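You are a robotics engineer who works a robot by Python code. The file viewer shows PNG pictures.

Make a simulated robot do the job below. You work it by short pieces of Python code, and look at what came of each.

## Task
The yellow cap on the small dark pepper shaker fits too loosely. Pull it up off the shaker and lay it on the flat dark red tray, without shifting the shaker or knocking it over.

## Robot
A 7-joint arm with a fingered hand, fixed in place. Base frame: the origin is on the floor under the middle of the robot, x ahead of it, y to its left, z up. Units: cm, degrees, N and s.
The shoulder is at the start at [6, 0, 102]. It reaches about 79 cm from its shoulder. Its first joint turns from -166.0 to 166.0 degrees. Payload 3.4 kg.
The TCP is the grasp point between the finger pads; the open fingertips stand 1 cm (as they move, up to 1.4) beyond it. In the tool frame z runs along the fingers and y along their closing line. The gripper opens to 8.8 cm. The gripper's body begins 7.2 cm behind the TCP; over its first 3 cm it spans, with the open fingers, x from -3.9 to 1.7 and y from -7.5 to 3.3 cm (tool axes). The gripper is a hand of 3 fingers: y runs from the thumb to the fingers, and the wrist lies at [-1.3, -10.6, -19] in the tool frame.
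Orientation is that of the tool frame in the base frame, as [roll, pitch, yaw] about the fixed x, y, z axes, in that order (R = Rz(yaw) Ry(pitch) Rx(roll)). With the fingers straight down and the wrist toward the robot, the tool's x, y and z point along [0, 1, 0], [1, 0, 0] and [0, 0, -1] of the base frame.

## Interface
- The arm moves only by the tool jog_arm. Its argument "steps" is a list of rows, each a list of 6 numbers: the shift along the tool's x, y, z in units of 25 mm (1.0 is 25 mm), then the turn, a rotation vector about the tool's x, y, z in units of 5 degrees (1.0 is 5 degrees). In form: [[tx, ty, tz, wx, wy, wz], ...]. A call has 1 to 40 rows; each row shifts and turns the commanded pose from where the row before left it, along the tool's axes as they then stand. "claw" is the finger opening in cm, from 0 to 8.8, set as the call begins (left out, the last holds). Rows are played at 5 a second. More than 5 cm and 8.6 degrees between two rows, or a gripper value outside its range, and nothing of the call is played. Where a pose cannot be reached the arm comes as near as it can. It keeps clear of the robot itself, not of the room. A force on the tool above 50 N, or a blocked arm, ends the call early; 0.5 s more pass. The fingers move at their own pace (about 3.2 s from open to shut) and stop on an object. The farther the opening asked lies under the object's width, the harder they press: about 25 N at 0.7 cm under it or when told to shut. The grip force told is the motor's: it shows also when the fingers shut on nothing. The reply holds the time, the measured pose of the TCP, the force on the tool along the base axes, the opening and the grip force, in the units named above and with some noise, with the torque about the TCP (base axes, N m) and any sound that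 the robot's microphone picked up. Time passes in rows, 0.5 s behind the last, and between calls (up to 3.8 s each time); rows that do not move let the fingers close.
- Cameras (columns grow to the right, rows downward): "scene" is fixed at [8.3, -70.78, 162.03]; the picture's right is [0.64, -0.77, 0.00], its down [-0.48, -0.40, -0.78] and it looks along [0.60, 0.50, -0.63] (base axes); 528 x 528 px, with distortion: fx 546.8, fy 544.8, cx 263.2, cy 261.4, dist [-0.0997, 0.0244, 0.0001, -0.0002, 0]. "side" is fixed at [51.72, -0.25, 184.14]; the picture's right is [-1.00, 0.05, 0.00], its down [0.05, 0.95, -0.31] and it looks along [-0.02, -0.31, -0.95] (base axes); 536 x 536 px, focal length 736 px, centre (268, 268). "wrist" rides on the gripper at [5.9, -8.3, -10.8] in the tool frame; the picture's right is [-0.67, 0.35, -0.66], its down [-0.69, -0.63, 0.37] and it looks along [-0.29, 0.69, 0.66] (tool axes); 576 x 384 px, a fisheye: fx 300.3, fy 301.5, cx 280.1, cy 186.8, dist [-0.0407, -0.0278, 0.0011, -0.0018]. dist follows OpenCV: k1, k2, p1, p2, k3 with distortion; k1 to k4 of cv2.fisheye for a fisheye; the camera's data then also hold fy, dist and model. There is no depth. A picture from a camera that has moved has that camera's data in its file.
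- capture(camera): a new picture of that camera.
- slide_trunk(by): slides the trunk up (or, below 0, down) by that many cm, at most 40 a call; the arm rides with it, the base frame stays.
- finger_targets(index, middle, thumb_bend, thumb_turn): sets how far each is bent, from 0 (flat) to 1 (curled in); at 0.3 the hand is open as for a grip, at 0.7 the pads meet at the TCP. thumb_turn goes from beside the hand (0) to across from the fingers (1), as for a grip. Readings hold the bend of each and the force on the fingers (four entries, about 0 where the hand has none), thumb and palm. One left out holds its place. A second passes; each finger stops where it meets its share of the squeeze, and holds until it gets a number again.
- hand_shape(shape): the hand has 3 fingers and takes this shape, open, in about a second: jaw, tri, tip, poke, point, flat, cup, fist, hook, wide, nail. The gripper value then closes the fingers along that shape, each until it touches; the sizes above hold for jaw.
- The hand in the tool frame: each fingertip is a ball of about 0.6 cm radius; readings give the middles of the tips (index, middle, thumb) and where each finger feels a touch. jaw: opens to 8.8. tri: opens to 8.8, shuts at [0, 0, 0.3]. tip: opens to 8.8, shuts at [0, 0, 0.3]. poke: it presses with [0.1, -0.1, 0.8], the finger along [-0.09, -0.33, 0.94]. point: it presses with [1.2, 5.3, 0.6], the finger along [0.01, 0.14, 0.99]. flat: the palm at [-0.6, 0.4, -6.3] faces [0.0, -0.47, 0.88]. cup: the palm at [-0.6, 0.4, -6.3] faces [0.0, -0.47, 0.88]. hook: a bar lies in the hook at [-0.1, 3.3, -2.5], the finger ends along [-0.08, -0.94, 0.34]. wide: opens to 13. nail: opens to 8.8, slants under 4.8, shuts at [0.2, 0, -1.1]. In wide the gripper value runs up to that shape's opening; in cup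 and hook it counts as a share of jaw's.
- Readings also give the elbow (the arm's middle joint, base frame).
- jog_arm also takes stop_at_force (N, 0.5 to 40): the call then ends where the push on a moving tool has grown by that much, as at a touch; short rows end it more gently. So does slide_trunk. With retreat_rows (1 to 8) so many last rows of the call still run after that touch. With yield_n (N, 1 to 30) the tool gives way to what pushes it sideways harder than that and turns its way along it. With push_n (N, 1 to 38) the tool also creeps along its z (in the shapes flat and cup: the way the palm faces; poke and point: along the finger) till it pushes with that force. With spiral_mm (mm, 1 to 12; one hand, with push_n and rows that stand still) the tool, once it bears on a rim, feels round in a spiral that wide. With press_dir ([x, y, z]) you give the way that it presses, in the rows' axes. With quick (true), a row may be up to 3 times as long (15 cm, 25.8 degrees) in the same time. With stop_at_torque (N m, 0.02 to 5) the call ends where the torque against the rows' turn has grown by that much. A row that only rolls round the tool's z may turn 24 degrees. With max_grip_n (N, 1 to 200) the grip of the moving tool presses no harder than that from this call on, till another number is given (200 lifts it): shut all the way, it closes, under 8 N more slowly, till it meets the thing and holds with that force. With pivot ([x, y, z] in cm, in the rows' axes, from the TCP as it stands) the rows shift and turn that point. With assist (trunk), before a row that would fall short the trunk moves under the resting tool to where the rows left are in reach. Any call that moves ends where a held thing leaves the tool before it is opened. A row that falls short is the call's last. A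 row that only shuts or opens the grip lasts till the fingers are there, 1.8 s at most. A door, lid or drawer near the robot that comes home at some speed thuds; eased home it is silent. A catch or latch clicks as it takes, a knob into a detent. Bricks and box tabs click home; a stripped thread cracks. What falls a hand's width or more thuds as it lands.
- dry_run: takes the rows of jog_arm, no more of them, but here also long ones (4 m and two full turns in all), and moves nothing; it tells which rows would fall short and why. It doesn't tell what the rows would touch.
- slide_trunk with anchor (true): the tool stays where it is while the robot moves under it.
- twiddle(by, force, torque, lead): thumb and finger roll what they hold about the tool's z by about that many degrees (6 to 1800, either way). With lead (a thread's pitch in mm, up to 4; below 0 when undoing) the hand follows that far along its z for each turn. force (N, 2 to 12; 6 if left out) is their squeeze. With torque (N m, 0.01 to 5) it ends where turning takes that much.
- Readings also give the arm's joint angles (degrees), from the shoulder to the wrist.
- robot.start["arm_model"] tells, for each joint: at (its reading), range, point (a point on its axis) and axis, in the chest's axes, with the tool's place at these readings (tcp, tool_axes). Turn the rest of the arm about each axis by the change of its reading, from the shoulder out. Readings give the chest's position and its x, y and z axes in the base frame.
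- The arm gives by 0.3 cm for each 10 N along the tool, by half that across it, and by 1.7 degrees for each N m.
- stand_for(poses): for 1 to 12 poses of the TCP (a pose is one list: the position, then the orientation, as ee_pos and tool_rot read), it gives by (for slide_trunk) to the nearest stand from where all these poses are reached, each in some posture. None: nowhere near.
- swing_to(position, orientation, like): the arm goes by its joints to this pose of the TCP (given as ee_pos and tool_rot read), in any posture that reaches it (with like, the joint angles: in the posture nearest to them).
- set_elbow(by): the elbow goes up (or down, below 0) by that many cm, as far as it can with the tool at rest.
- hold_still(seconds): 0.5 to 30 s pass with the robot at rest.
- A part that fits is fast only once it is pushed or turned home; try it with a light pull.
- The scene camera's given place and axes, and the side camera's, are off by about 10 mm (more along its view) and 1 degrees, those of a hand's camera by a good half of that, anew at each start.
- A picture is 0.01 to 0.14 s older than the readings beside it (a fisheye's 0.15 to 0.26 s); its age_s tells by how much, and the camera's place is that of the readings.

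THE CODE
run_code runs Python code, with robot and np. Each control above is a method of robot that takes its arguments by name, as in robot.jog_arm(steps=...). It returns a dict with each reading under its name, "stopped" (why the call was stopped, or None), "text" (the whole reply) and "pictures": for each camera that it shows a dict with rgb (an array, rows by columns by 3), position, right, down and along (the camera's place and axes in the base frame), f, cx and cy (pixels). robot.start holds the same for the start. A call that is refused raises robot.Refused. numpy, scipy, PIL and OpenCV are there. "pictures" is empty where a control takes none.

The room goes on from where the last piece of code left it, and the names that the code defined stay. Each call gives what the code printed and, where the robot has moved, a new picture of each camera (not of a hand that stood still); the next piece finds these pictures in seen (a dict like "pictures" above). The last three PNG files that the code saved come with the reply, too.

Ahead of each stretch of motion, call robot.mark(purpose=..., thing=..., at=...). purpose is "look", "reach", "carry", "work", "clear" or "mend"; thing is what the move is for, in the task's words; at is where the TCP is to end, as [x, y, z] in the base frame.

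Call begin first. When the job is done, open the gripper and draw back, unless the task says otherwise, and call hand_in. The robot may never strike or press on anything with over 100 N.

Request:
begin()

```text
The code runs in /workdir/runs/start0.
time_s: 0.0
ee_pos: [30.99, -22.76, 119.28]
tool_rot: [-180.0, -0.1, 90.1]
contact_force: [-0.5, 0.8, 0.2]
torque: [0.0, 0.04, 0.0]
opening: 8.77
gripper_force: 0.1
shape: jaw
bend: [0.3, 0.3, 0.3, 0.97]
finger forces: [0.0, 0.0, 0.1, 0.0, 0.0, 0.0]
fingertips: [[0.41, 4.88, 0.2], [-0.98, 5.03, 0.38], [0.07, -4.99, 0.16]]
joint angles: [32.8, -11.8, -21.0, 88.3, 25.4, 80.4, -53.5]
elbow: [3.5, 0.08, 128.08]
trunk travel left (down, up): [-49.3, 9.7]
chest position: [-0.08, -0.06, 101.85]
chest axes: [[1.0, -0.0002, 0.0007], [0.0002, 1.0, -0.0002], [-0.0007, 0.0002, 1.0]]
at 0 s; pictures: scene, wrist, side
```

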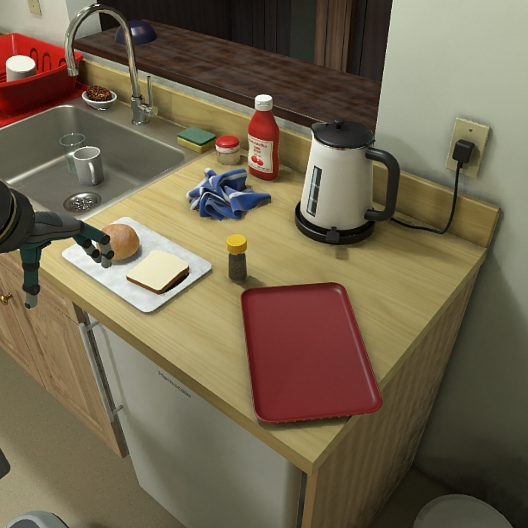

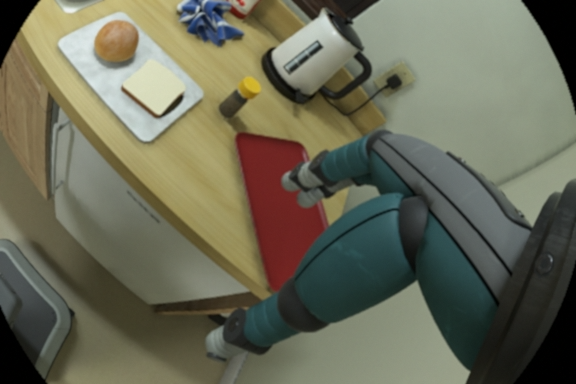

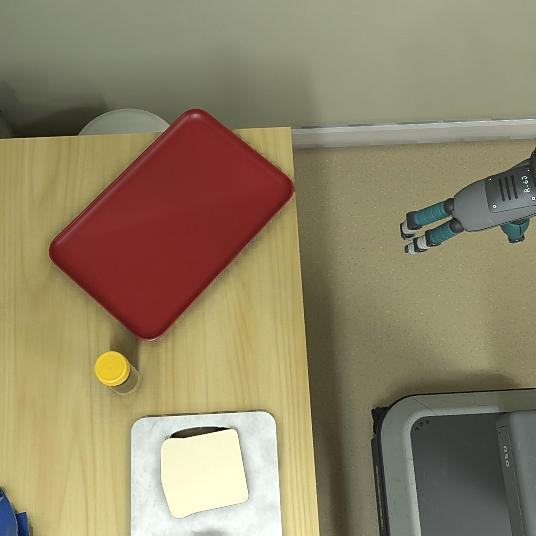

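```python
import cv2, numpy as np
from PIL import Image
print({k:(v if k not in('pictures','text') else None) for k,v in robot.start.items()})
P=robot.start['pictures']
for k,p in P.items(): print(k,{a:b for a,b in p.items() if a!='rgb'})
def crop(p,c,r,s,name):
    x,y=c; im=p['rgb'] if isinstance(p,dict) else p
    x0=max(0,x-r);y0=max(0,y-r)
    a=im[y0:y+r,x0:x+r]
    a=cv2.resize(a,None,fx=s,fy=s,interpolation=cv2.INTER_CUBIC)
    Image.fromarray(a.astype(np.uint8)).save(name); print(name,x0,y0,s)
def avg(cam,n=6):
    ps=[robot.capture(camera=cam)['pictures'][cam] for i in range(n)]
    p=dict(ps[-1]); p['rgb']=np.mean([q['rgb'].astype(float) for q in ps],0).round().astype(np.uint8); return p
A={c:avg(c) for c in P}
crop(A['scene'],(237,258),40,10,'a.png')
crop(A['side'],(117,372),40,10,'b.png')
crop(A['wrist'],(240,97),40,10,'c.png')
```

```text
{'stopped': None, 'text': None, 'time_s': 0.0, 'ee_pos': [30.99, -22.76, 119.28], 'tool_rot': [-180.0, -0.1, 90.1], 'contact_force': [-0.5, 0.8, 0.2], 'torque': [0.0, 0.04, 0.0], 'opening': 8.77, 'gripper_force': 0.1, 'shape': 'jaw', 'bend': [0.3, 0.3, 0.3, 0.97], 'finger forces': [0.0, 0.0, 0.1, 0.0, 0.0, 0.0], 'fingertips': [[0.41, 4.88, 0.2], [-0.98, 5.03, 0.38], [0.07, -4.99, 0.16]], 'joint angles': [32.8, -11.8, -21.0, 88.3, 25.4, 80.4, -53.5], 'elbow': [3.5, 0.08, 128.08], 'trunk travel left (down, up)': [-49.3, 9.7], 'chest position': [-0.08, -0.06, 101.85], 'chest axes': [[1.0, -0.0002, 0.0007], [0.0002, 1.0, -0.0002], [-0.0007, 0.0002, 1.0]], 'pictures': None, 'arm_model': {'at': [32.83, -11.79, -21.0, 88.3, 25.41, 80.4, -53.51], 'range': [[-164.0, 164.0], [-84.0, 118.0], [-147.0, 147.0], [2.0, 147.0], [-164.0, 164.0], [-115.0, 115.0], [-172.0, 172.0]], 'point': [[6.06, -0.02, -15.32], [6.08, -0.03, 0.03], [4.74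, 0.84, 7.68], [3.59, 0.13, 26.17], [8.6, -7.3, 31.69], [20.6, -24.05, 36.32], [24.81, -24.05, 30.72]], 'axis': [[-0.0007, 0.0002, -1.0], [0.5422, 0.8403, -0.0002], [-0.171, 0.1106, 0.979], [0.8009, 0.5943, 0.0728], [0.5685, -0.793, 0.2192], [0.6428, 0.5944, 0.4832], [0.6011, -0.0003, -0.7992]], 'slides': [False, False, False, False, False, False, False], 'tcp': [31.18, -22.78, 17.32], 'tool_axes': [[0.0005, 1.0, 0.0001], [1.0, -0.0005, -0.0009], [-0.0009, 0.0001, -1.0]]}}
scene {'position': array([  8.3 , -70.78, 162.03]), 'right': array([ 0.6398, -0.7685,  0.    ]), 'down': array([-0.4838, -0.4028, -0.777 ]), 'along': array([ 0.5971,  0.4971, -0.6296]), 'f': 546.8, 'cx': 263.2, 'cy': 261.4, 'fy': 544.8, 'dist': array([-0.0997,  0.0244,  0.0001, -0.0002,  0.    ]), 'model': 'radial', 'age_s': 0.098}
wrist {'position': array([ 22.63, -16.86, 130.07]), 'right': array([ 0.3466, -0.6702,  0.6563]), 'down': array([-0.6302, -0.6846, -0.3664]), 'along': array([ 0.6948, -0.2864, -0.6596]), 'f': 300.3, 'cx': 280.1, 'cy': 186.8, 'fy': 301.5, 'dist': array([-0.0407, -0.0278,  0.0011, -0.0018]), 'model': 'fisheye', 'age_s': 0.201}
side {'position': array([ 51.72,  -0.25, 184.14]), 'right': array([-0.9986,  0.0532,  0.    ]), 'down': array([ 0.0506,  0.9489, -0.3114]), 'along': array([-0.0166, -0.311 , -0.9503]), 'f': 736.3, 'cx': 268.0, 'cy': 268.0, 'age_s': 0.112}
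a.png 197 218 10
b.png 77 332 10
c.png 200 57 10
at 0 s; pictures: a.png, b.png, c.png
```

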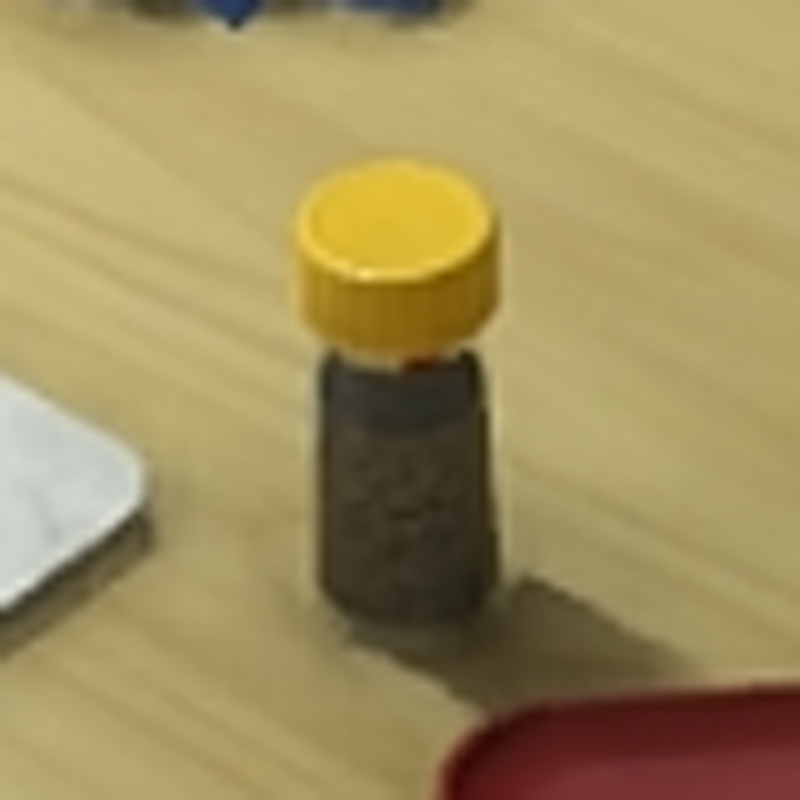

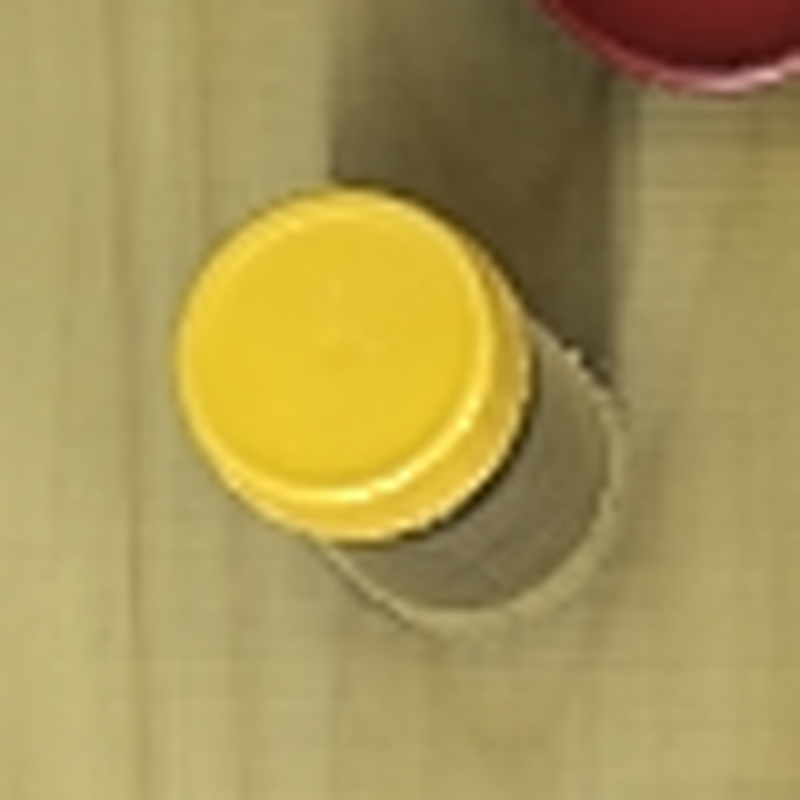

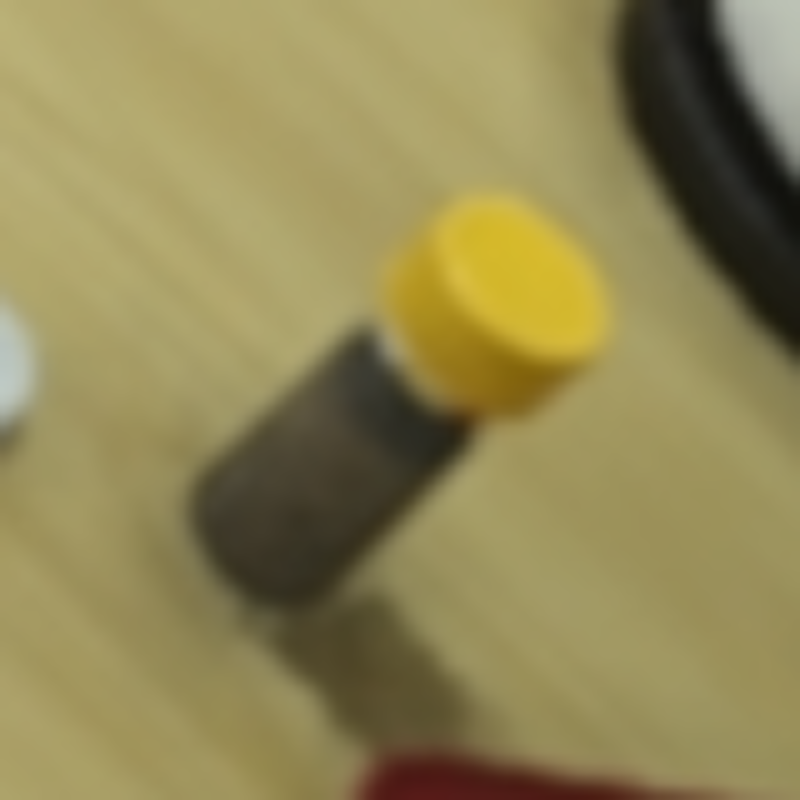

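```python
from scipy.spatial.transform import Rotation as Ro
from scipy.optimize import least_squares
def Kof(p): return np.array([[p['f'],0,p['cx']],[0,p.get('fy',p['f']),p['cy']],[0,0,1.]])
def Rof(p): return np.array([p['right'],p['down'],p['along']],float)
def ray(p,uv):
    uv=np.array(uv,float).reshape(1,1,2);K=Kof(p)
    if p.get('model')=='fisheye': n=cv2.fisheye.undistortPoints(uv,K,np.array(p['dist'],float))
    else: n=cv2.undistortPoints(uv,K,np.array(p.get('dist',np.zeros(5)),float))
    d=Rof(p).T@np.r_[n.ravel(),1]; return np.array(p['position'],float),d/np.linalg.norm(d)
def proj(p,X):
    X=np.atleast_2d(np.array(X,float)); c=(X-p['position'])@Rof(p).T;K=Kof(p)
    if p.get('model')=='fisheye': u,_=cv2.fisheye.projectPoints(c.reshape(-1,1,3),np.zeros(3),np.zeros(3),K,np.array(p['dist'],float))
    else: u,_=cv2.projectPoints(c.reshape(-1,1,3),np.zeros(3),np.zeros(3),K,np.array(p.get('dist',np.zeros(5)),float))
    return u.reshape(-1,2)
def tri(obs):
    M=np.zeros((3,3));b=np.zeros(3);rs=[ray(p,uv) for p,uv in obs]
    for o,d in rs: Q=np.eye(3)-np.outer(d,d);M+=Q;b+=Q@o
    X=np.linalg.solve(M,b); return X.round(2),[round(float(np.linalg.norm(np.cross(X-o,d))),2) for o,d in rs]
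def onz(p,uv,z):
    o,d=ray(p,uv); return o+d*(z-o[2])/d[2]
def px(x0,y0,s,u,v): return (x0+(u+.5)/s-.5,y0+(v+.5)/s-.5)
top=[(A['scene'],px(197,218,10,397,219)),(A['side'],px(77,332,10,334,345)),(A['wrist'],px(200,57,10,522,277))]
print(tri(top),tri(top[:2]),tri(top[1:]),tri(top[::2]))
for c in A:
    Image.fromarray(cv2.resize(A[c]['rgb'],None,fx=2.5,fy=2.5,interpolation=cv2.INTER_CUBIC)).save(c+'.png')
```

```text
(array([ 67.94, -15.71, 100.89]), [1.0, 1.32, 1.0]) (array([ 67.83, -15.9 , 102.16]), [0.93, 0.93]) (array([ 69.07, -16.29,  99.19]), [0.75, 0.75]) (array([ 66.91, -15.43, 101.17]), [0.69, 0.69])
at 0 s; pictures: scene.png, wrist.png, side.png
```

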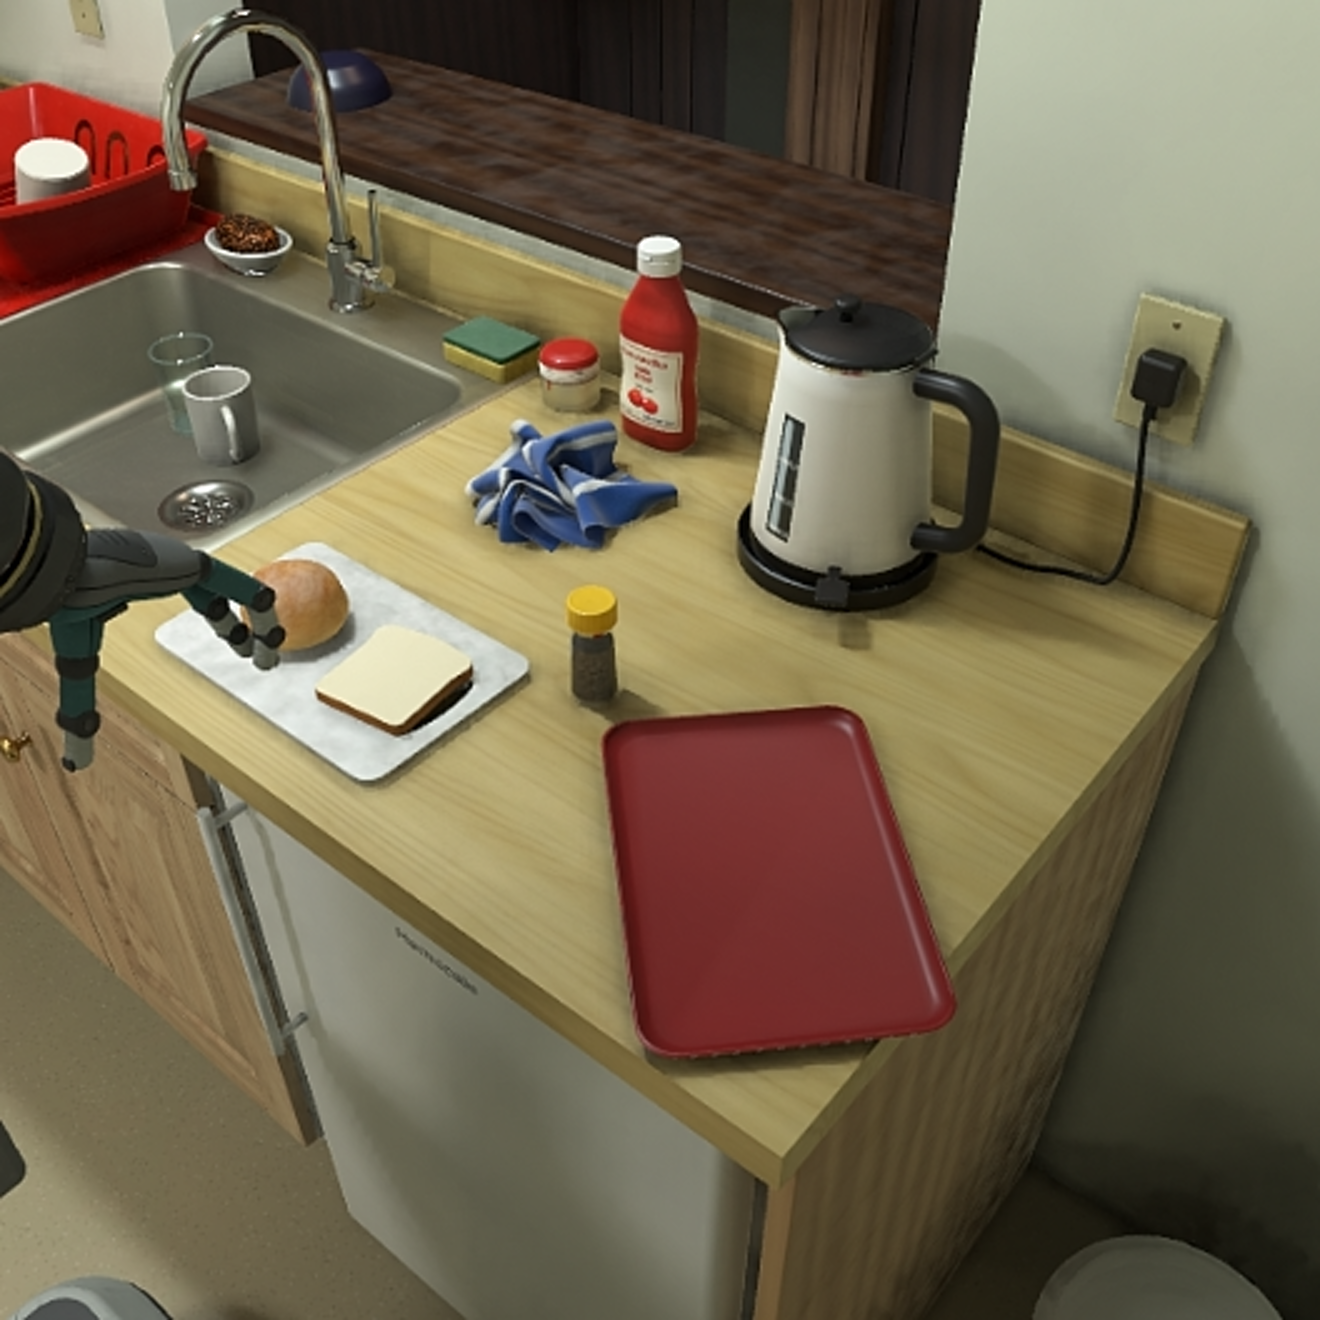

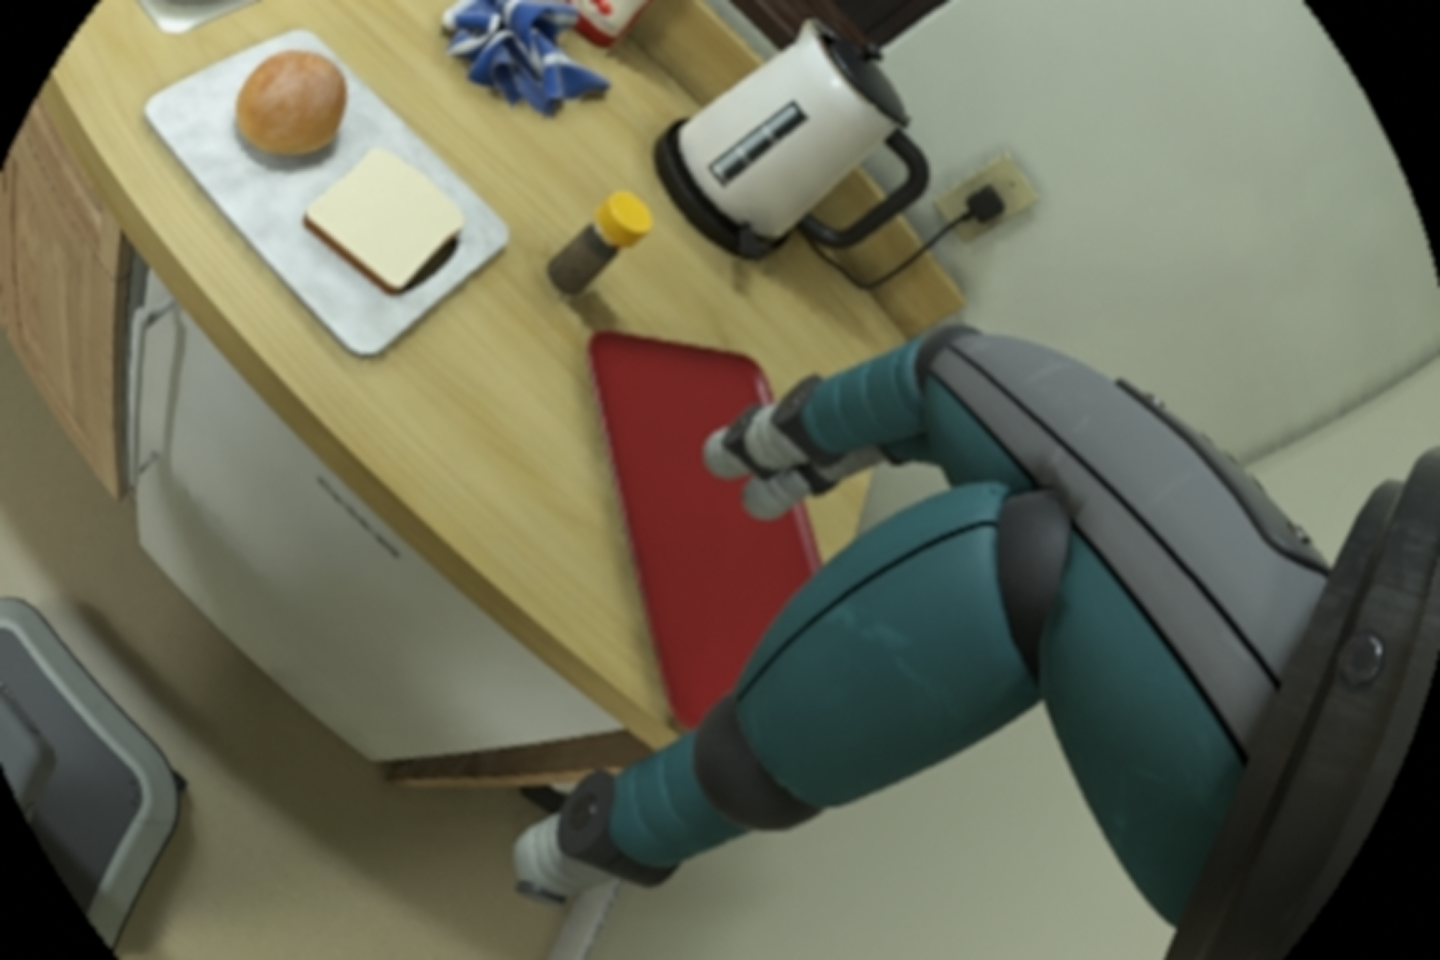

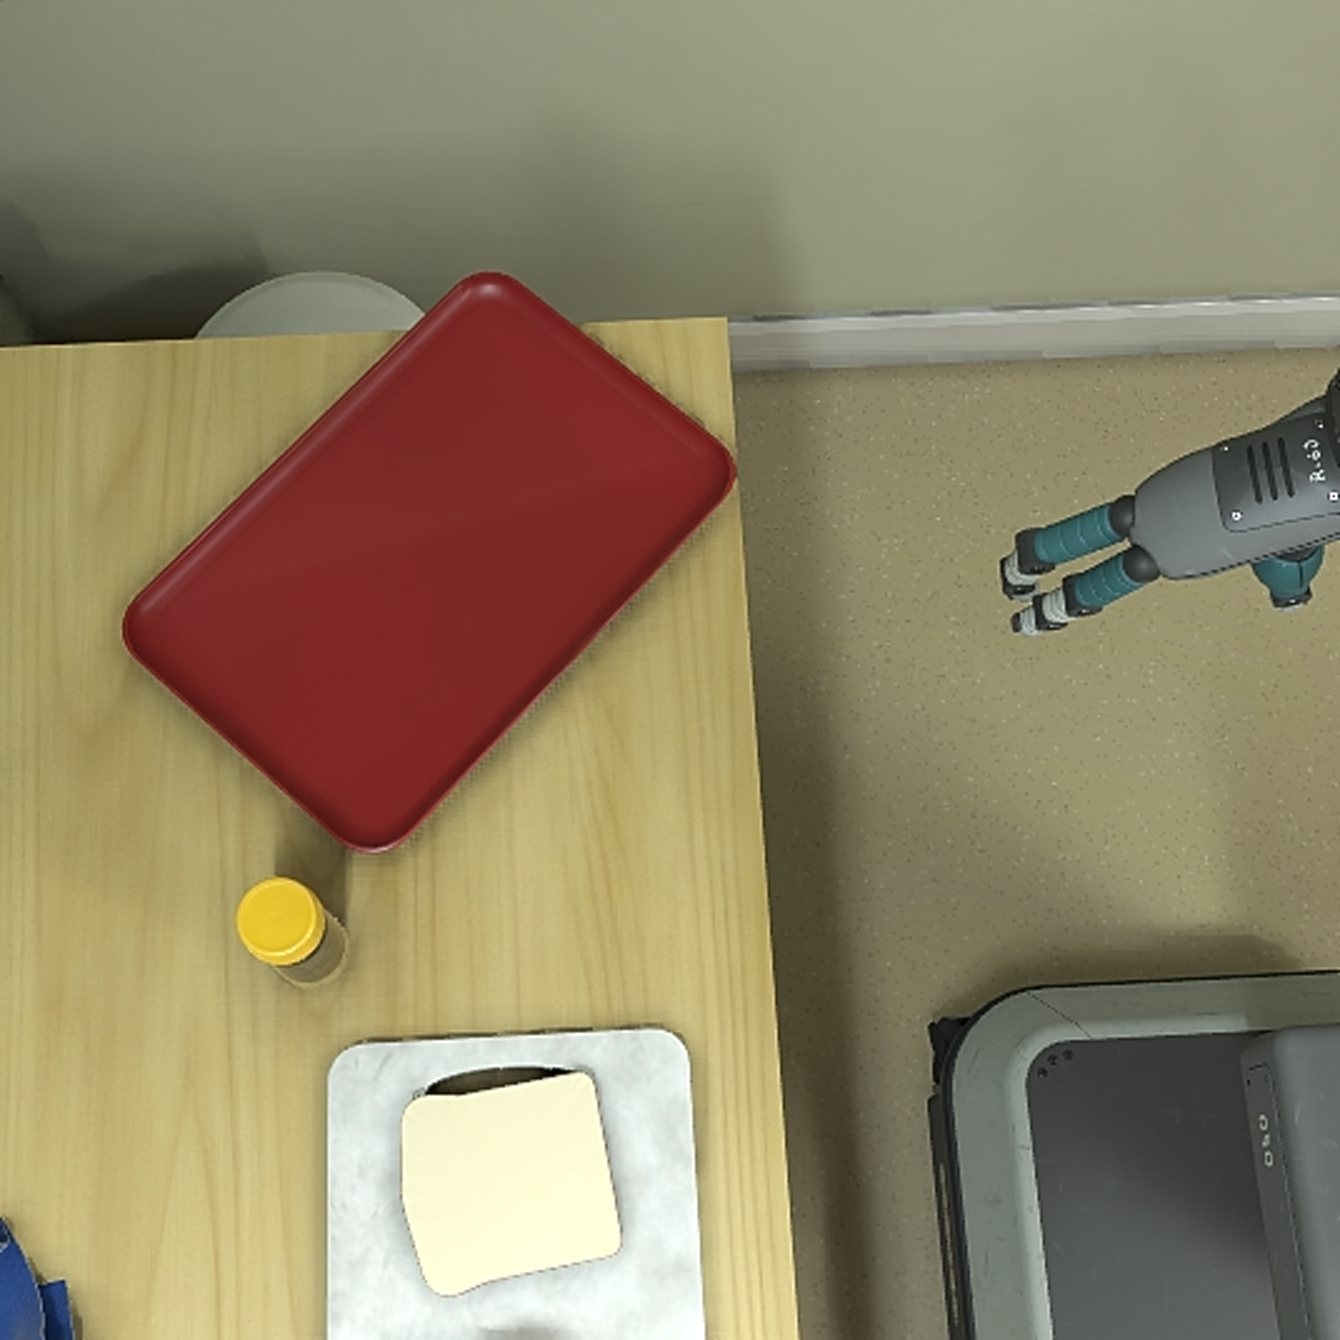

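```python
def Rt(r): return Ro.from_euler('xyz',r['tool_rot'],degrees=True).as_matrix()
def tips(r): return np.array(r['ee_pos'])+np.array(r['fingertips'])@Rt(r).T
r0=robot.start
def cropm(p,c,r,s,pts=(),lines=()):
    x,y=int(c[0]),int(c[1]); x0=max(0,x-r);y0=max(0,y-r)
    a=np.ascontiguousarray(cv2.resize(p['rgb'][y0:y0+2*r,x0:x0+2*r],None,fx=s,fy=s,interpolation=cv2.INTER_CUBIC))
    f=lambda u:(int(round((u[0]-x0+.5)*s-.5)),int(round((u[1]-y0+.5)*s-.5)))
    for u in pts: cv2.drawMarker(a,f(u),(255,0,255),cv2.MARKER_CROSS,10,1)
    for L in lines: cv2.polylines(a,[np.array([f(u) for u in L],np.int32)],False,(0,255,255),1)
    print('crop',x0,y0,s); return a
def save(a,n): Image.fromarray(a).save(n)
for c,cc,r,s in[('scene',(65,265),60,8),('side',(460,230),70,7),('wrist',(260,260),110,5)]:
    u=proj(A[c],tips(r0));print(c,u); save(cropm(A[c],cc,r,s,u),c+'.png')
for yaw in (90,75,60,105):
    print(yaw,robot.stand_for(poses=[[68,-15.7,100,180,0,yaw],[68,-15.7,107,180,0,yaw],[62,-34,93,180,0,yaw],[62,-34,104,180,0,yaw]])['text'])
```

```text
scene [[105.99942884 265.58179963]
 [114.16421487 270.67412293]
 [ 39.18113481 308.53010985]]
crop 5 205 8
side [[424.45768968 251.93210239]
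 [420.7080532  238.79913153]
 [528.58828537 242.93524076]]
crop 390 160 7
wrist [[297.5711215  177.36840849]
 [310.81203589 192.55784447]
 [229.38015335 329.14024927]]
crop 150 150 5
90 by: None
75 by: None
60 by: None
105 by: None
at 0 s; pictures: scene, wrist, side, scene.png, side.png, wrist.png
```

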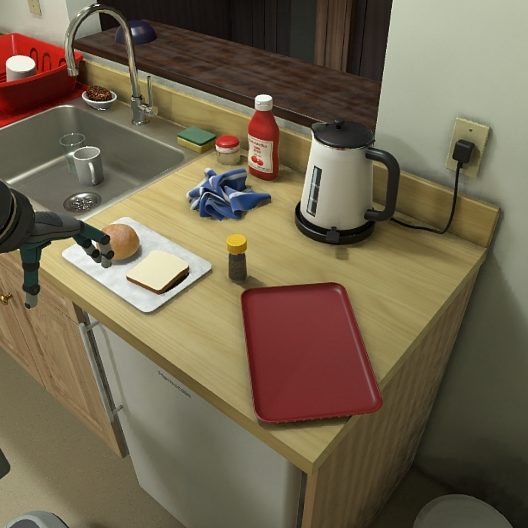

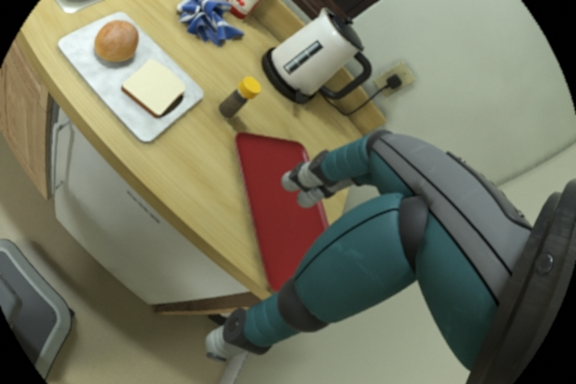

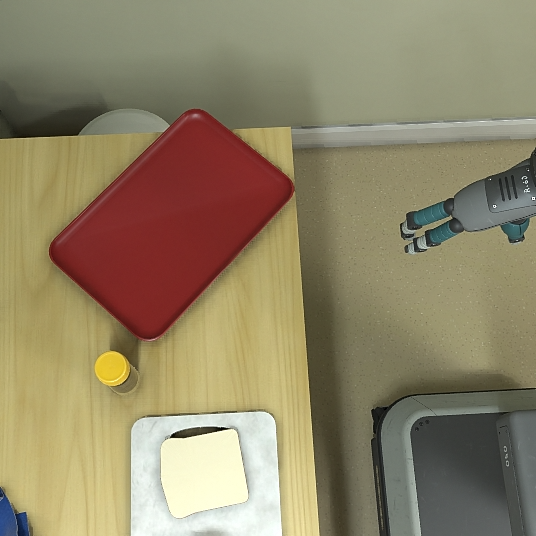

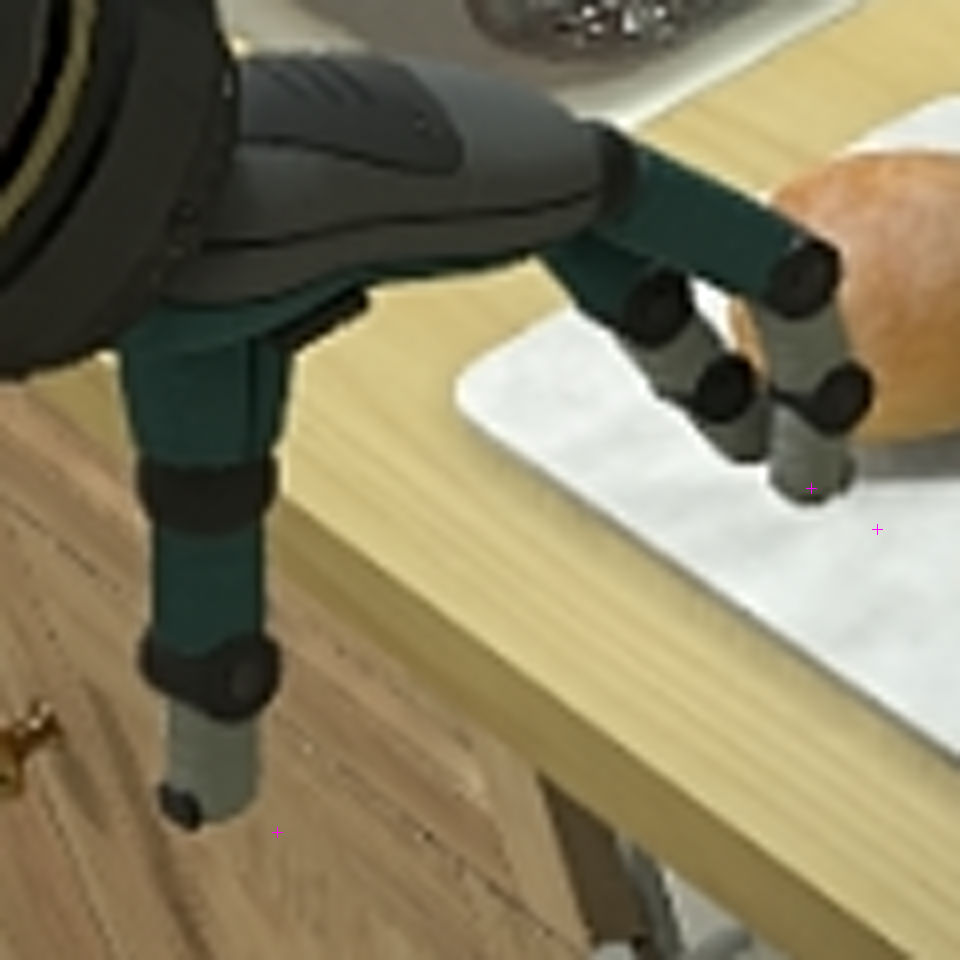

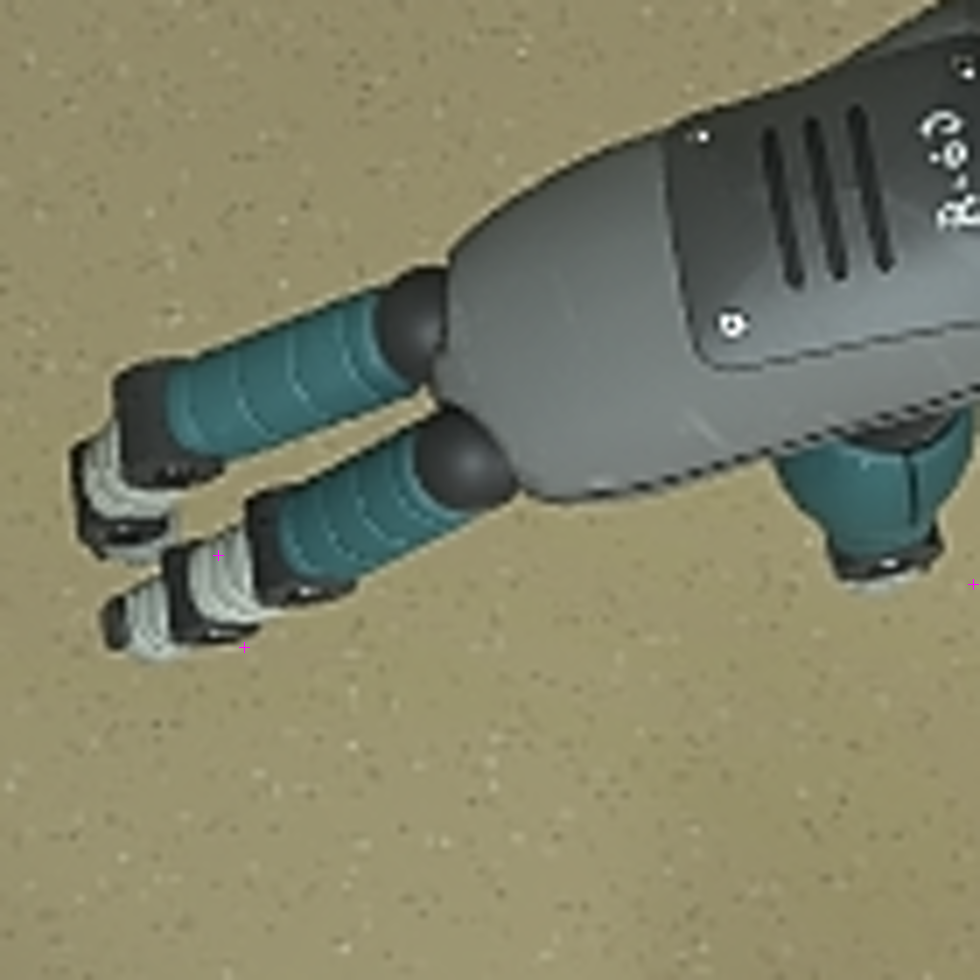

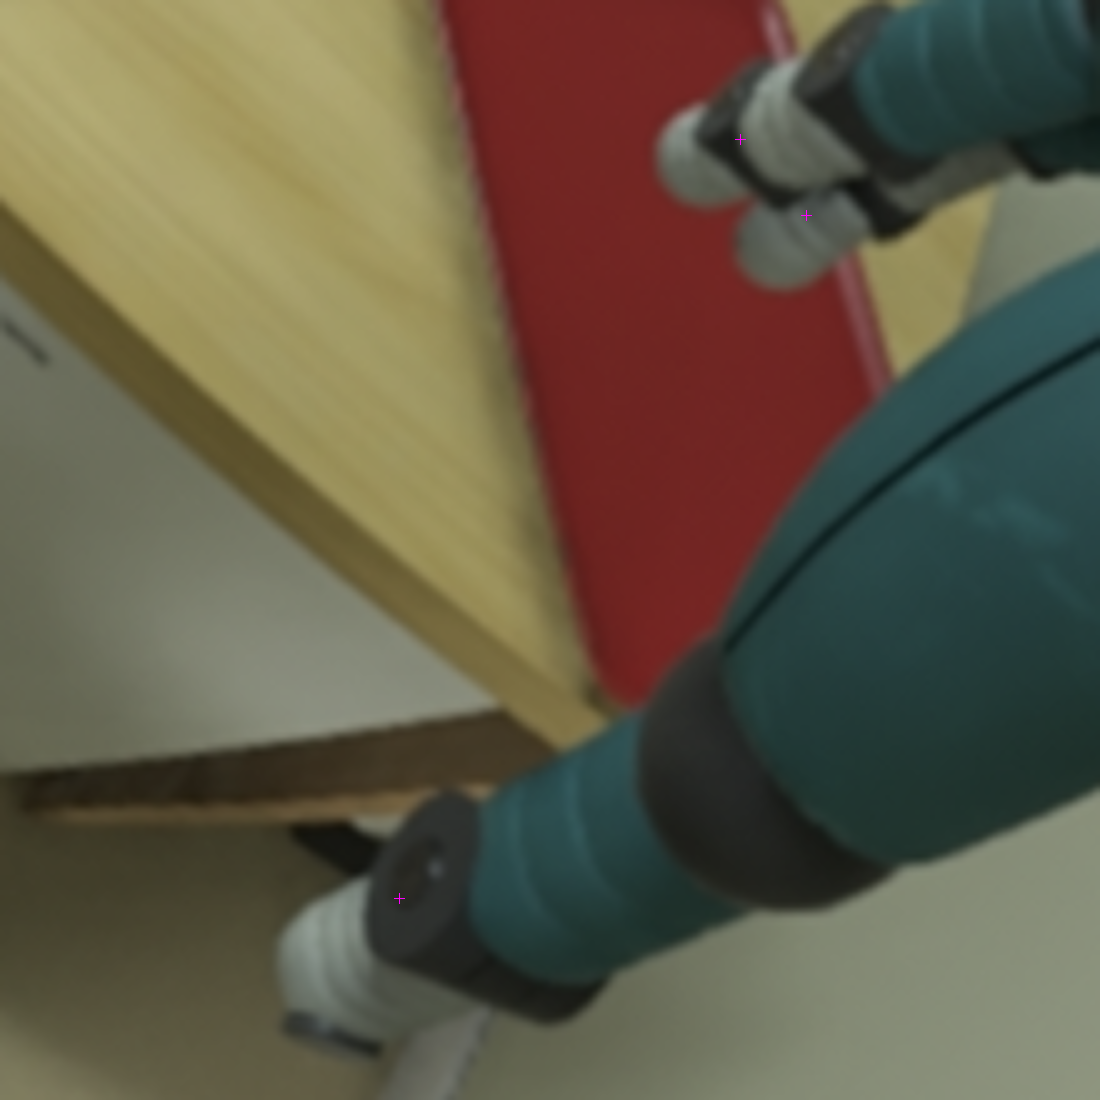

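```python
def adj(p,x):
    q=dict(p);R=Rof(p); U,_,Vt=np.linalg.svd(R);R=U@Vt
    q['position']=np.array(p['position'])+R.T@x[:3]
    R2=Ro.from_rotvec(np.radians(x[3:6])).as_matrix()@R
    q['right'],q['down'],q['along']=R2; return q
f25=lambda u,v:px(0,0,2.5,u,v)
known=[]
T0=tips(r0)
for c,o,L,sg in[('scene',(5,205,8),[(745,425),(811,465),(214,785)],[1,1,1]),('side',(390,160,7),[(150,620),(127,523),(875,555)],[1,1.5,2]),('wrist',(150,150,5),[(703,158),(783,242),(345,968)],[1.2,1.2,2])]:
    for X,u,s in zip(T0,L,sg): known.append((c,A[c],X,px(*o,*u),s))
LM={'cap':[('scene',A['scene'],top[0][1],.4),('side',A['side'],top[1][1],.4),('wrist',A['wrist'],top[2][1],.4)]}
def add(n,s,**k): LM[n]=[(c,A[c],f25(*u),s) for c,u in k.items()]
add('corner',.7,scene=(781,1160),side=(727,317))
add('ch1',1,scene=(317,686),side=(619,1251),wrist=(306,213))
add('ch2',1,scene=(399,726),side=(589,1074),wrist=(398,288))
add('ch3',1.2,scene=(471,662),side=(409,1101),wrist=(463,220))
add('ch4',1.2,scene=(388,625),side=(438,1293),wrist=(378,148))
add('b1',1,scene=(368,779),side=(681,1037),wrist=(366,353))
add('b2',1,scene=(528,664),side=(338,1053),wrist=(507,238))
add('b3',1,scene=(156,635),wrist=(145,110))
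add('b4',1,scene=(315,542),wrist=(300,30))
add('t1',1.2,scene=(609,727),side=(372,853),wrist=(594,335))
add('t2',1.2,scene=(850,709),side=(123,630),wrist=(757,360))
add('t3',1.2,scene=(648,1048),side=(736,470))
add('t4',1.2,scene=(948,1022),side=(488,272))
add('sock',1,scene=(1177,325),wrist=(1013,183))
add('k1',1,scene=(787,414),wrist=(793,101))
add('k2',1,scene=(786,544),wrist=(723,187))
cams=['scene','side','wrist']
def BA(extra=None):
    names=list(LM); X0=np.array([tri([(p,u) for c,p,u,s in LM[n]])[0] for n in names])
    def res(x):
        cx={c:x[6*i:6*i+6] for i,c in enumerate(cams)};X=dict(zip(names,x[18:].reshape(-1,3)));r=[]
        for c in cams: r+=list(cx[c]/(np.array([.7,.7,1.2,.7,.7,.7])*(.55 if c=='wrist' else 1)))
        cache={}
        def g(c,p):
            if id(p) not in cache: cache[id(p)]=adj(p,cx[c])
            return cache[id(p)]
        for c,p,Xk,u,s in known: r+=list((proj(g(c,p),Xk)[0]-u)/s)
        for n in names:
            for c,p,u,s in LM[n]: r+=list((proj(g(c,p),X[n])[0]-u)/s)
        for grp in(['b1','b2','b3','b4'],['t1','t2','t3','t4']):
            z=np.array([X[n][2] for n in grp]); r+=list((z-z.mean())/.1)
        if extra: r+=list(extra(cx,X,g))
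        return np.array(r)
    s=least_squares(res,np.r_[np.zeros(18),X0.ravel()],loss='soft_l1',f_scale=2)
    C=np.linalg.inv(s.jac.T@s.jac);sd=np.sqrt(np.diag(C))
    cx={c:s.x[6*i:6*i+6] for i,c in enumerate(cams)};X=dict(zip(names,s.x[18:].reshape(-1,3)))
    print('rms',np.sqrt(np.mean(s.fun**2)),'max',np.abs(s.fun).max())
    for c in cams: print(c,cx[c].round(2))
    for n,d in zip(names,sd[18:].reshape(-1,3)): print(n,X[n].round(2),d.round(2))
    return cx,X
CX,X=BA()
for pose in([68,-15.7,100,180,0,90],[68,-15.7,100,180,0,75],[68,-15.7,106,180,0,75],[60,-30,92,180,0,65],[62,-34,92,180,0,60],[60,-30,103,180,0,65]):
    print(pose,robot.stand_for(poses=[pose])['text'])
```

```text
rms 0.446541967260336 max 1.351693993053786
scene [ 0.52  0.1   0.43  0.63 -0.26  0.18]
side [ 0.64  0.4  -0.07  0.03 -0.47  0.17]
wrist [ 0.39 -0.36  0.7   0.26 -0.08 -0.44]
cap [ 67.59 -16.2  100.46] [0.35 0.19 0.31]
corner [ 44.4  -50.94  91.33] [0.26 0.31 0.47]
ch1 [52.74 -0.92 93.26] [0.29 0.27 0.43]
ch2 [53.82 -9.14 93.33] [0.28 0.21 0.41]
ch3 [62.4  -8.21 93.46] [0.37 0.25 0.45]
ch4 [61.25  0.5  93.44] [0.37 0.3  0.47]
b1 [ 49.27 -10.79  92.27] [0.25 0.2  0.42]
b2 [ 65.99 -10.86  92.24] [0.4  0.24 0.42]
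b3 [48.99 15.22 92.25] [0.35 0.5  0.44]
b4 [65.92 15.79 92.24] [0.51 0.52 0.44]
t1 [ 64.31 -20.75  92.69] [0.37 0.22 0.41]
t2 [ 77.37 -33.33  92.69] [0.5  0.3  0.42]
t3 [ 44.61 -40.92  92.67] [0.24 0.26 0.41]
t4 [ 57.67 -53.7   92.66] [0.36 0.37 0.42]
sock [107.89 -40.87 115.78] [1.01 0.43 0.47]
k1 [ 89.07 -18.05 107.44] [0.75 0.34 0.45]
k2 [ 87.21 -20.09  96.8 ] [0.77 0.35 0.55]
[68, -15.7, 100, 180, 0, 90] by: None
[68, -15.7, 100, 180, 0, 75] by: None
[68, -15.7, 106, 180, 0, 75] by: None
[60, -30, 92, 180, 0, 65] by: 0.0
[62, -34, 92, 180, 0, 60] by: None
[60, -30, 103, 180, 0, 65] by: None
at 0 s; pictures: scene, wrist, side
```

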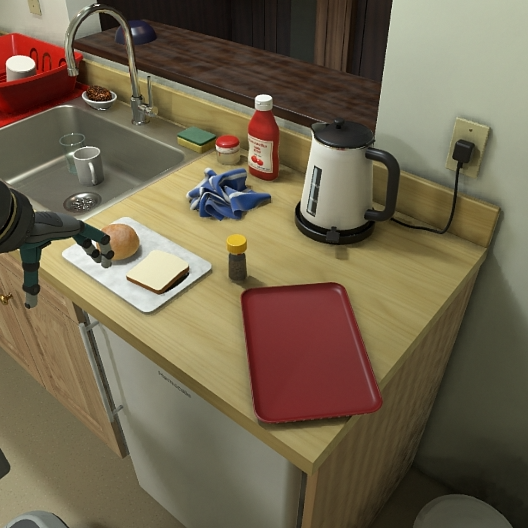

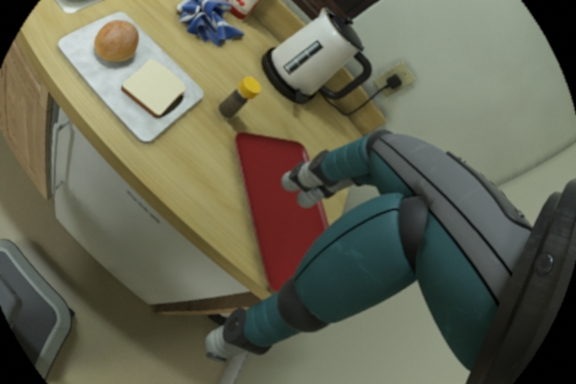

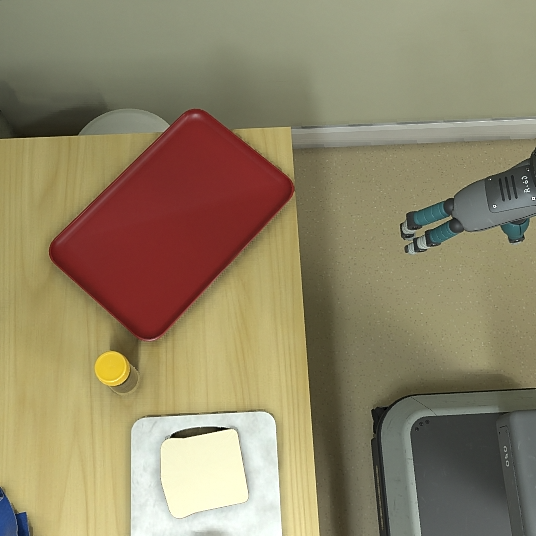

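```python
def Rm(rpy): return Ro.from_euler('xyz',rpy,degrees=True).as_matrix()
def rows_between(poses):
    rows=[]
    for (p0,R0),(p1,R1) in zip(poses[:-1],poses[1:]):
        rows.append([float(v) for v in np.r_[R0.T@(np.array(p1)-p0)/2.5,np.degrees(Ro.from_matrix(R0.T@R1).as_rotvec())/5]])
    return rows
def line(p0,R0,p1,R1,n,ease=False):
    w=Ro.from_matrix(R0.T@R1).as_rotvec();t=np.linspace(0,1,n+1)
    if ease: t=(1-np.cos(np.pi*t))/2
    return [(np.array(p0)+(np.array(p1)-np.array(p0))*s,R0@Ro.from_rotvec(w*s).as_matrix()) for s in t]
def Rg(yaw,tilt=0): return Rm([180,0,yaw])@Ro.from_rotvec([-np.radians(tilt),0,0]).as_matrix()
print(Rg(75,10)[:,2])
for yaw,tilt in[(75,0),(70,0),(75,5),(75,10),(75,15)]:
    R=Rg(yaw,tilt)
    ps=line(r0['ee_pos'],Rt(r0),[67.6,-16.2,105],R,15)+line([67.6,-16.2,105],R,[67.6,-16.2,99.7],R,5)[1:]
    print(yaw,tilt,robot.dry_run(steps=rows_between(ps))['text'])
    e=Ro.from_matrix(R).as_euler('xyz',degrees=True)
    print([robot.stand_for(poses=[[67.6,-16.2,z,*e]])['text'] for z in (99.7,104)])
    w=np.array([67.6,-16.2,105])+R@[-1.3,-10.6,-19];print(w,np.linalg.norm(w-[6,0,101.9]),np.linalg.norm(w-[6,0,111]))
```

```text
[ 0.16773126 -0.04494346 -0.98480775]
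75 0 every row is in reach
fingertips at the last pose, as now bent (base frame): [[72.6, -17.2, 99.5], [72.3, -18.5, 99.4], [62.9, -15.1, 99.6]]
['by: None', 'by: None']
[ 57.02472148 -14.7122217  124.        ] 57.51853327078364 54.671488635505845
70 0 every row is in reach
fingertips at the last pose, as now bent (base frame): [[72.5, -17.5, 99.5], [72.1, -18.9, 99.4], [63.0, -14.6, 99.6]]
['by: None', 'by: None']
[ 57.19463203 -13.79618689 124.        ] 57.44245051938472 54.59143817185953
75 5 every row is in reach
fingertips at the last pose, as now bent (base frame): [[72.6, -17.1, 99.9], [72.3, -18.5, 99.8], [62.9, -15.0, 99.1]]
['by: 0.0', 'by: None']
[ 55.46414959 -14.29406772 123.00384839] 55.645259304806885 52.86884566916465
75 10 every row is in reach
fingertips at the last pose, as now bent (base frame): [[72.5, -17.0, 100.4], [72.3, -18.4, 100.3], [63.0, -15.0, 98.8]]
['by: 0.0', 'by: 0.0']
[ 53.99337814 -13.8999757  121.87067662] 53.808936008955335 51.13458007903979
75 15 every row is in reach
fingertips at the last pose, as now bent (base frame): [[72.5, -17.1, 100.9], [72.2, -18.5, 100.8], [63.1, -15.1, 98.4]]
['by: 0.0', 'by: 0.0']
[ 52.6236006  -13.53294491 120.60910882] 52.02817970928977 49.48975351840592
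at 0 s; pictures: scene, wrist, side
```

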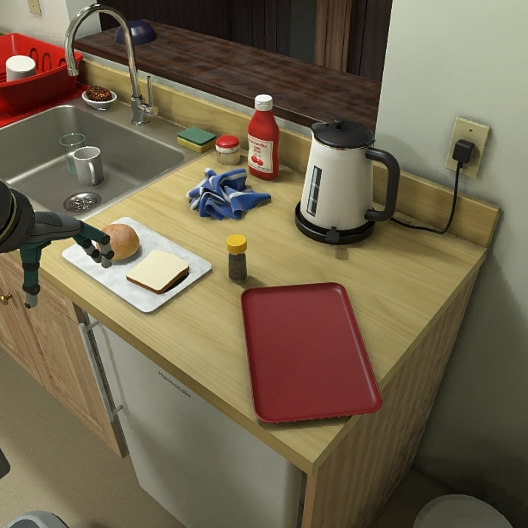

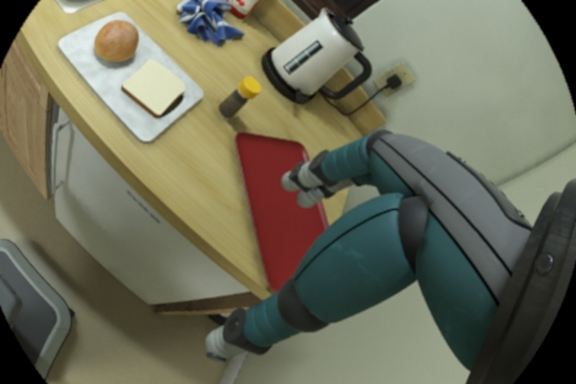

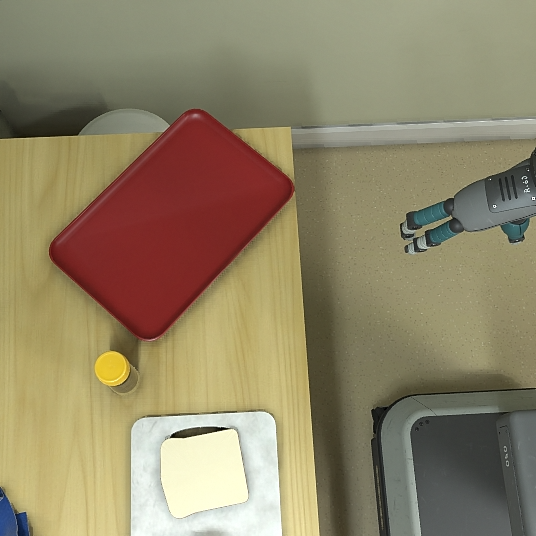

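```python
R=Rg(72,0)
for tgt in([67.6,-16.2,107],[67.6,-16.2,110],[67.6,-16.2,113],[69,-16.5,105],[70,-16.8,105],[60,-32,104],[61,-37,93]):
    print(tgt,robot.dry_run(steps=rows_between(line(r0['ee_pos'],Rt(r0),tgt,R,15)))['text'].split('\nfingertips')[0])
from scipy import ndimage as ni
from scipy.spatial import ConvexHull
def capedge(p,c,rmax,n=60):
    im=p['rgb'].astype(float); s=(im[...,0]-im[...,2])/(im[...,0]+im[...,2]+10)
    out=[]
    for a in np.linspace(0,2*np.pi,n,endpoint=False):
        t=np.arange(0,rmax,.1);v=ni.map_coordinates(s,[c[1]+t*np.sin(a),c[0]+t*np.cos(a)],order=1)
        k=np.where(v>.42)[0]
        if len(k): out.append([c[0]+t[k[-1]]*np.cos(a),c[1]+t[k[-1]]*np.sin(a)])
    return np.array(out)
th=np.linspace(0,2*np.pi,73)
def circ(c,r,dz=0): return np.c_[c[0]+r*np.cos(th),c[1]+r*np.sin(th),np.full(73,c[2]+dz)]
def sil(p,c,r,h,E):
    U=proj(p,np.r_[circ(c,r-.1),circ(c,r,-.1),circ(c,r,-h)]);H=ConvexHull(U).equations
    return (E@H[:,:2].T+H[:,2]).max(1)
B={c:adj(A[c],CX[c]) for c in cams}
E0={c:capedge(A[c],proj(B[c],X['cap']-[0,0,.9])[0],22 if c=='side' else 14) for c in cams}
s=least_squares(lambda x:np.concatenate([sil(B[c],x[:3],x[3],x[4],E0[c]) for c in cams]),np.r_[X['cap'],1.85,1.8],loss='soft_l1',f_scale=.5)
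print(s.x,np.std(s.fun));x=s.x
ims=[cropm(A[c],proj(B[c],x[:3]-[0,0,4])[0],32,8,[],[proj(B[c],circ(x[:3],x[3])),proj(B[c],circ(x[:3],x[3],-x[4])),proj(B[c],circ(x[:3],x[3],91.3-x[2]))]) for c in cams]
save(np.hstack(ims),'a.png')
```

```text
[67.6, -16.2, 107] would fall short: row 15 (row 15: the arm is stretched; short by 1.3 cm and 1.0 degrees; the last pose is in reach with the trunk moved by 5.0 cm; with assist the robot looks for a place from which the rows are in reach)
[67.6, -16.2, 110] would fall short: row 14, 15 (row 14: the arm is stretched; short by 0.7 cm and 0.0 degrees; the last pose is in reach with the trunk moved by 5.0 cm; with assist the robot looks for a place from which the rows are in reach)
[67.6, -16.2, 113] would fall short: row 14, 15 (row 14: the arm is stretched; short by 2.4 cm and 1.0 degrees; no clear posture reaches the last pose from here; it does with the tool turned by [14.0, -27.0, 0.0] degrees about the base axes; with assist the robot looks for a place from which the rows are in reach)
[69, -16.5, 105] would fall short: row 15 (row 15: the arm is stretched; short by 2.1 cm and 1.0 degrees; the last pose is in reach with the trunk moved by 5.0 cm; with assist the robot looks for a place from which the rows are in reach)
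[70, -16.8, 105] would fall short: row 14, 15 (row 14: the arm is stretched; short by 0.6 cm and 0.0 degrees; no clear posture reaches the last pose from here; it does with the tool turned by [14.0, -27.0, 0.0] degrees about the base axes; with assist the robot looks for a place from which the rows are in reach)
[60, -32, 104] every row is in reach
[61, -37, 93] every row is in reach
[ 67.47841358 -16.22393579 100.43631153   1.92453063   1.58890973] 0.6385961271861391
crop 204 224 8
crop 85 340 8
crop 206 65 8
at 0 s; pictures: scene, wrist, side, a.png
```

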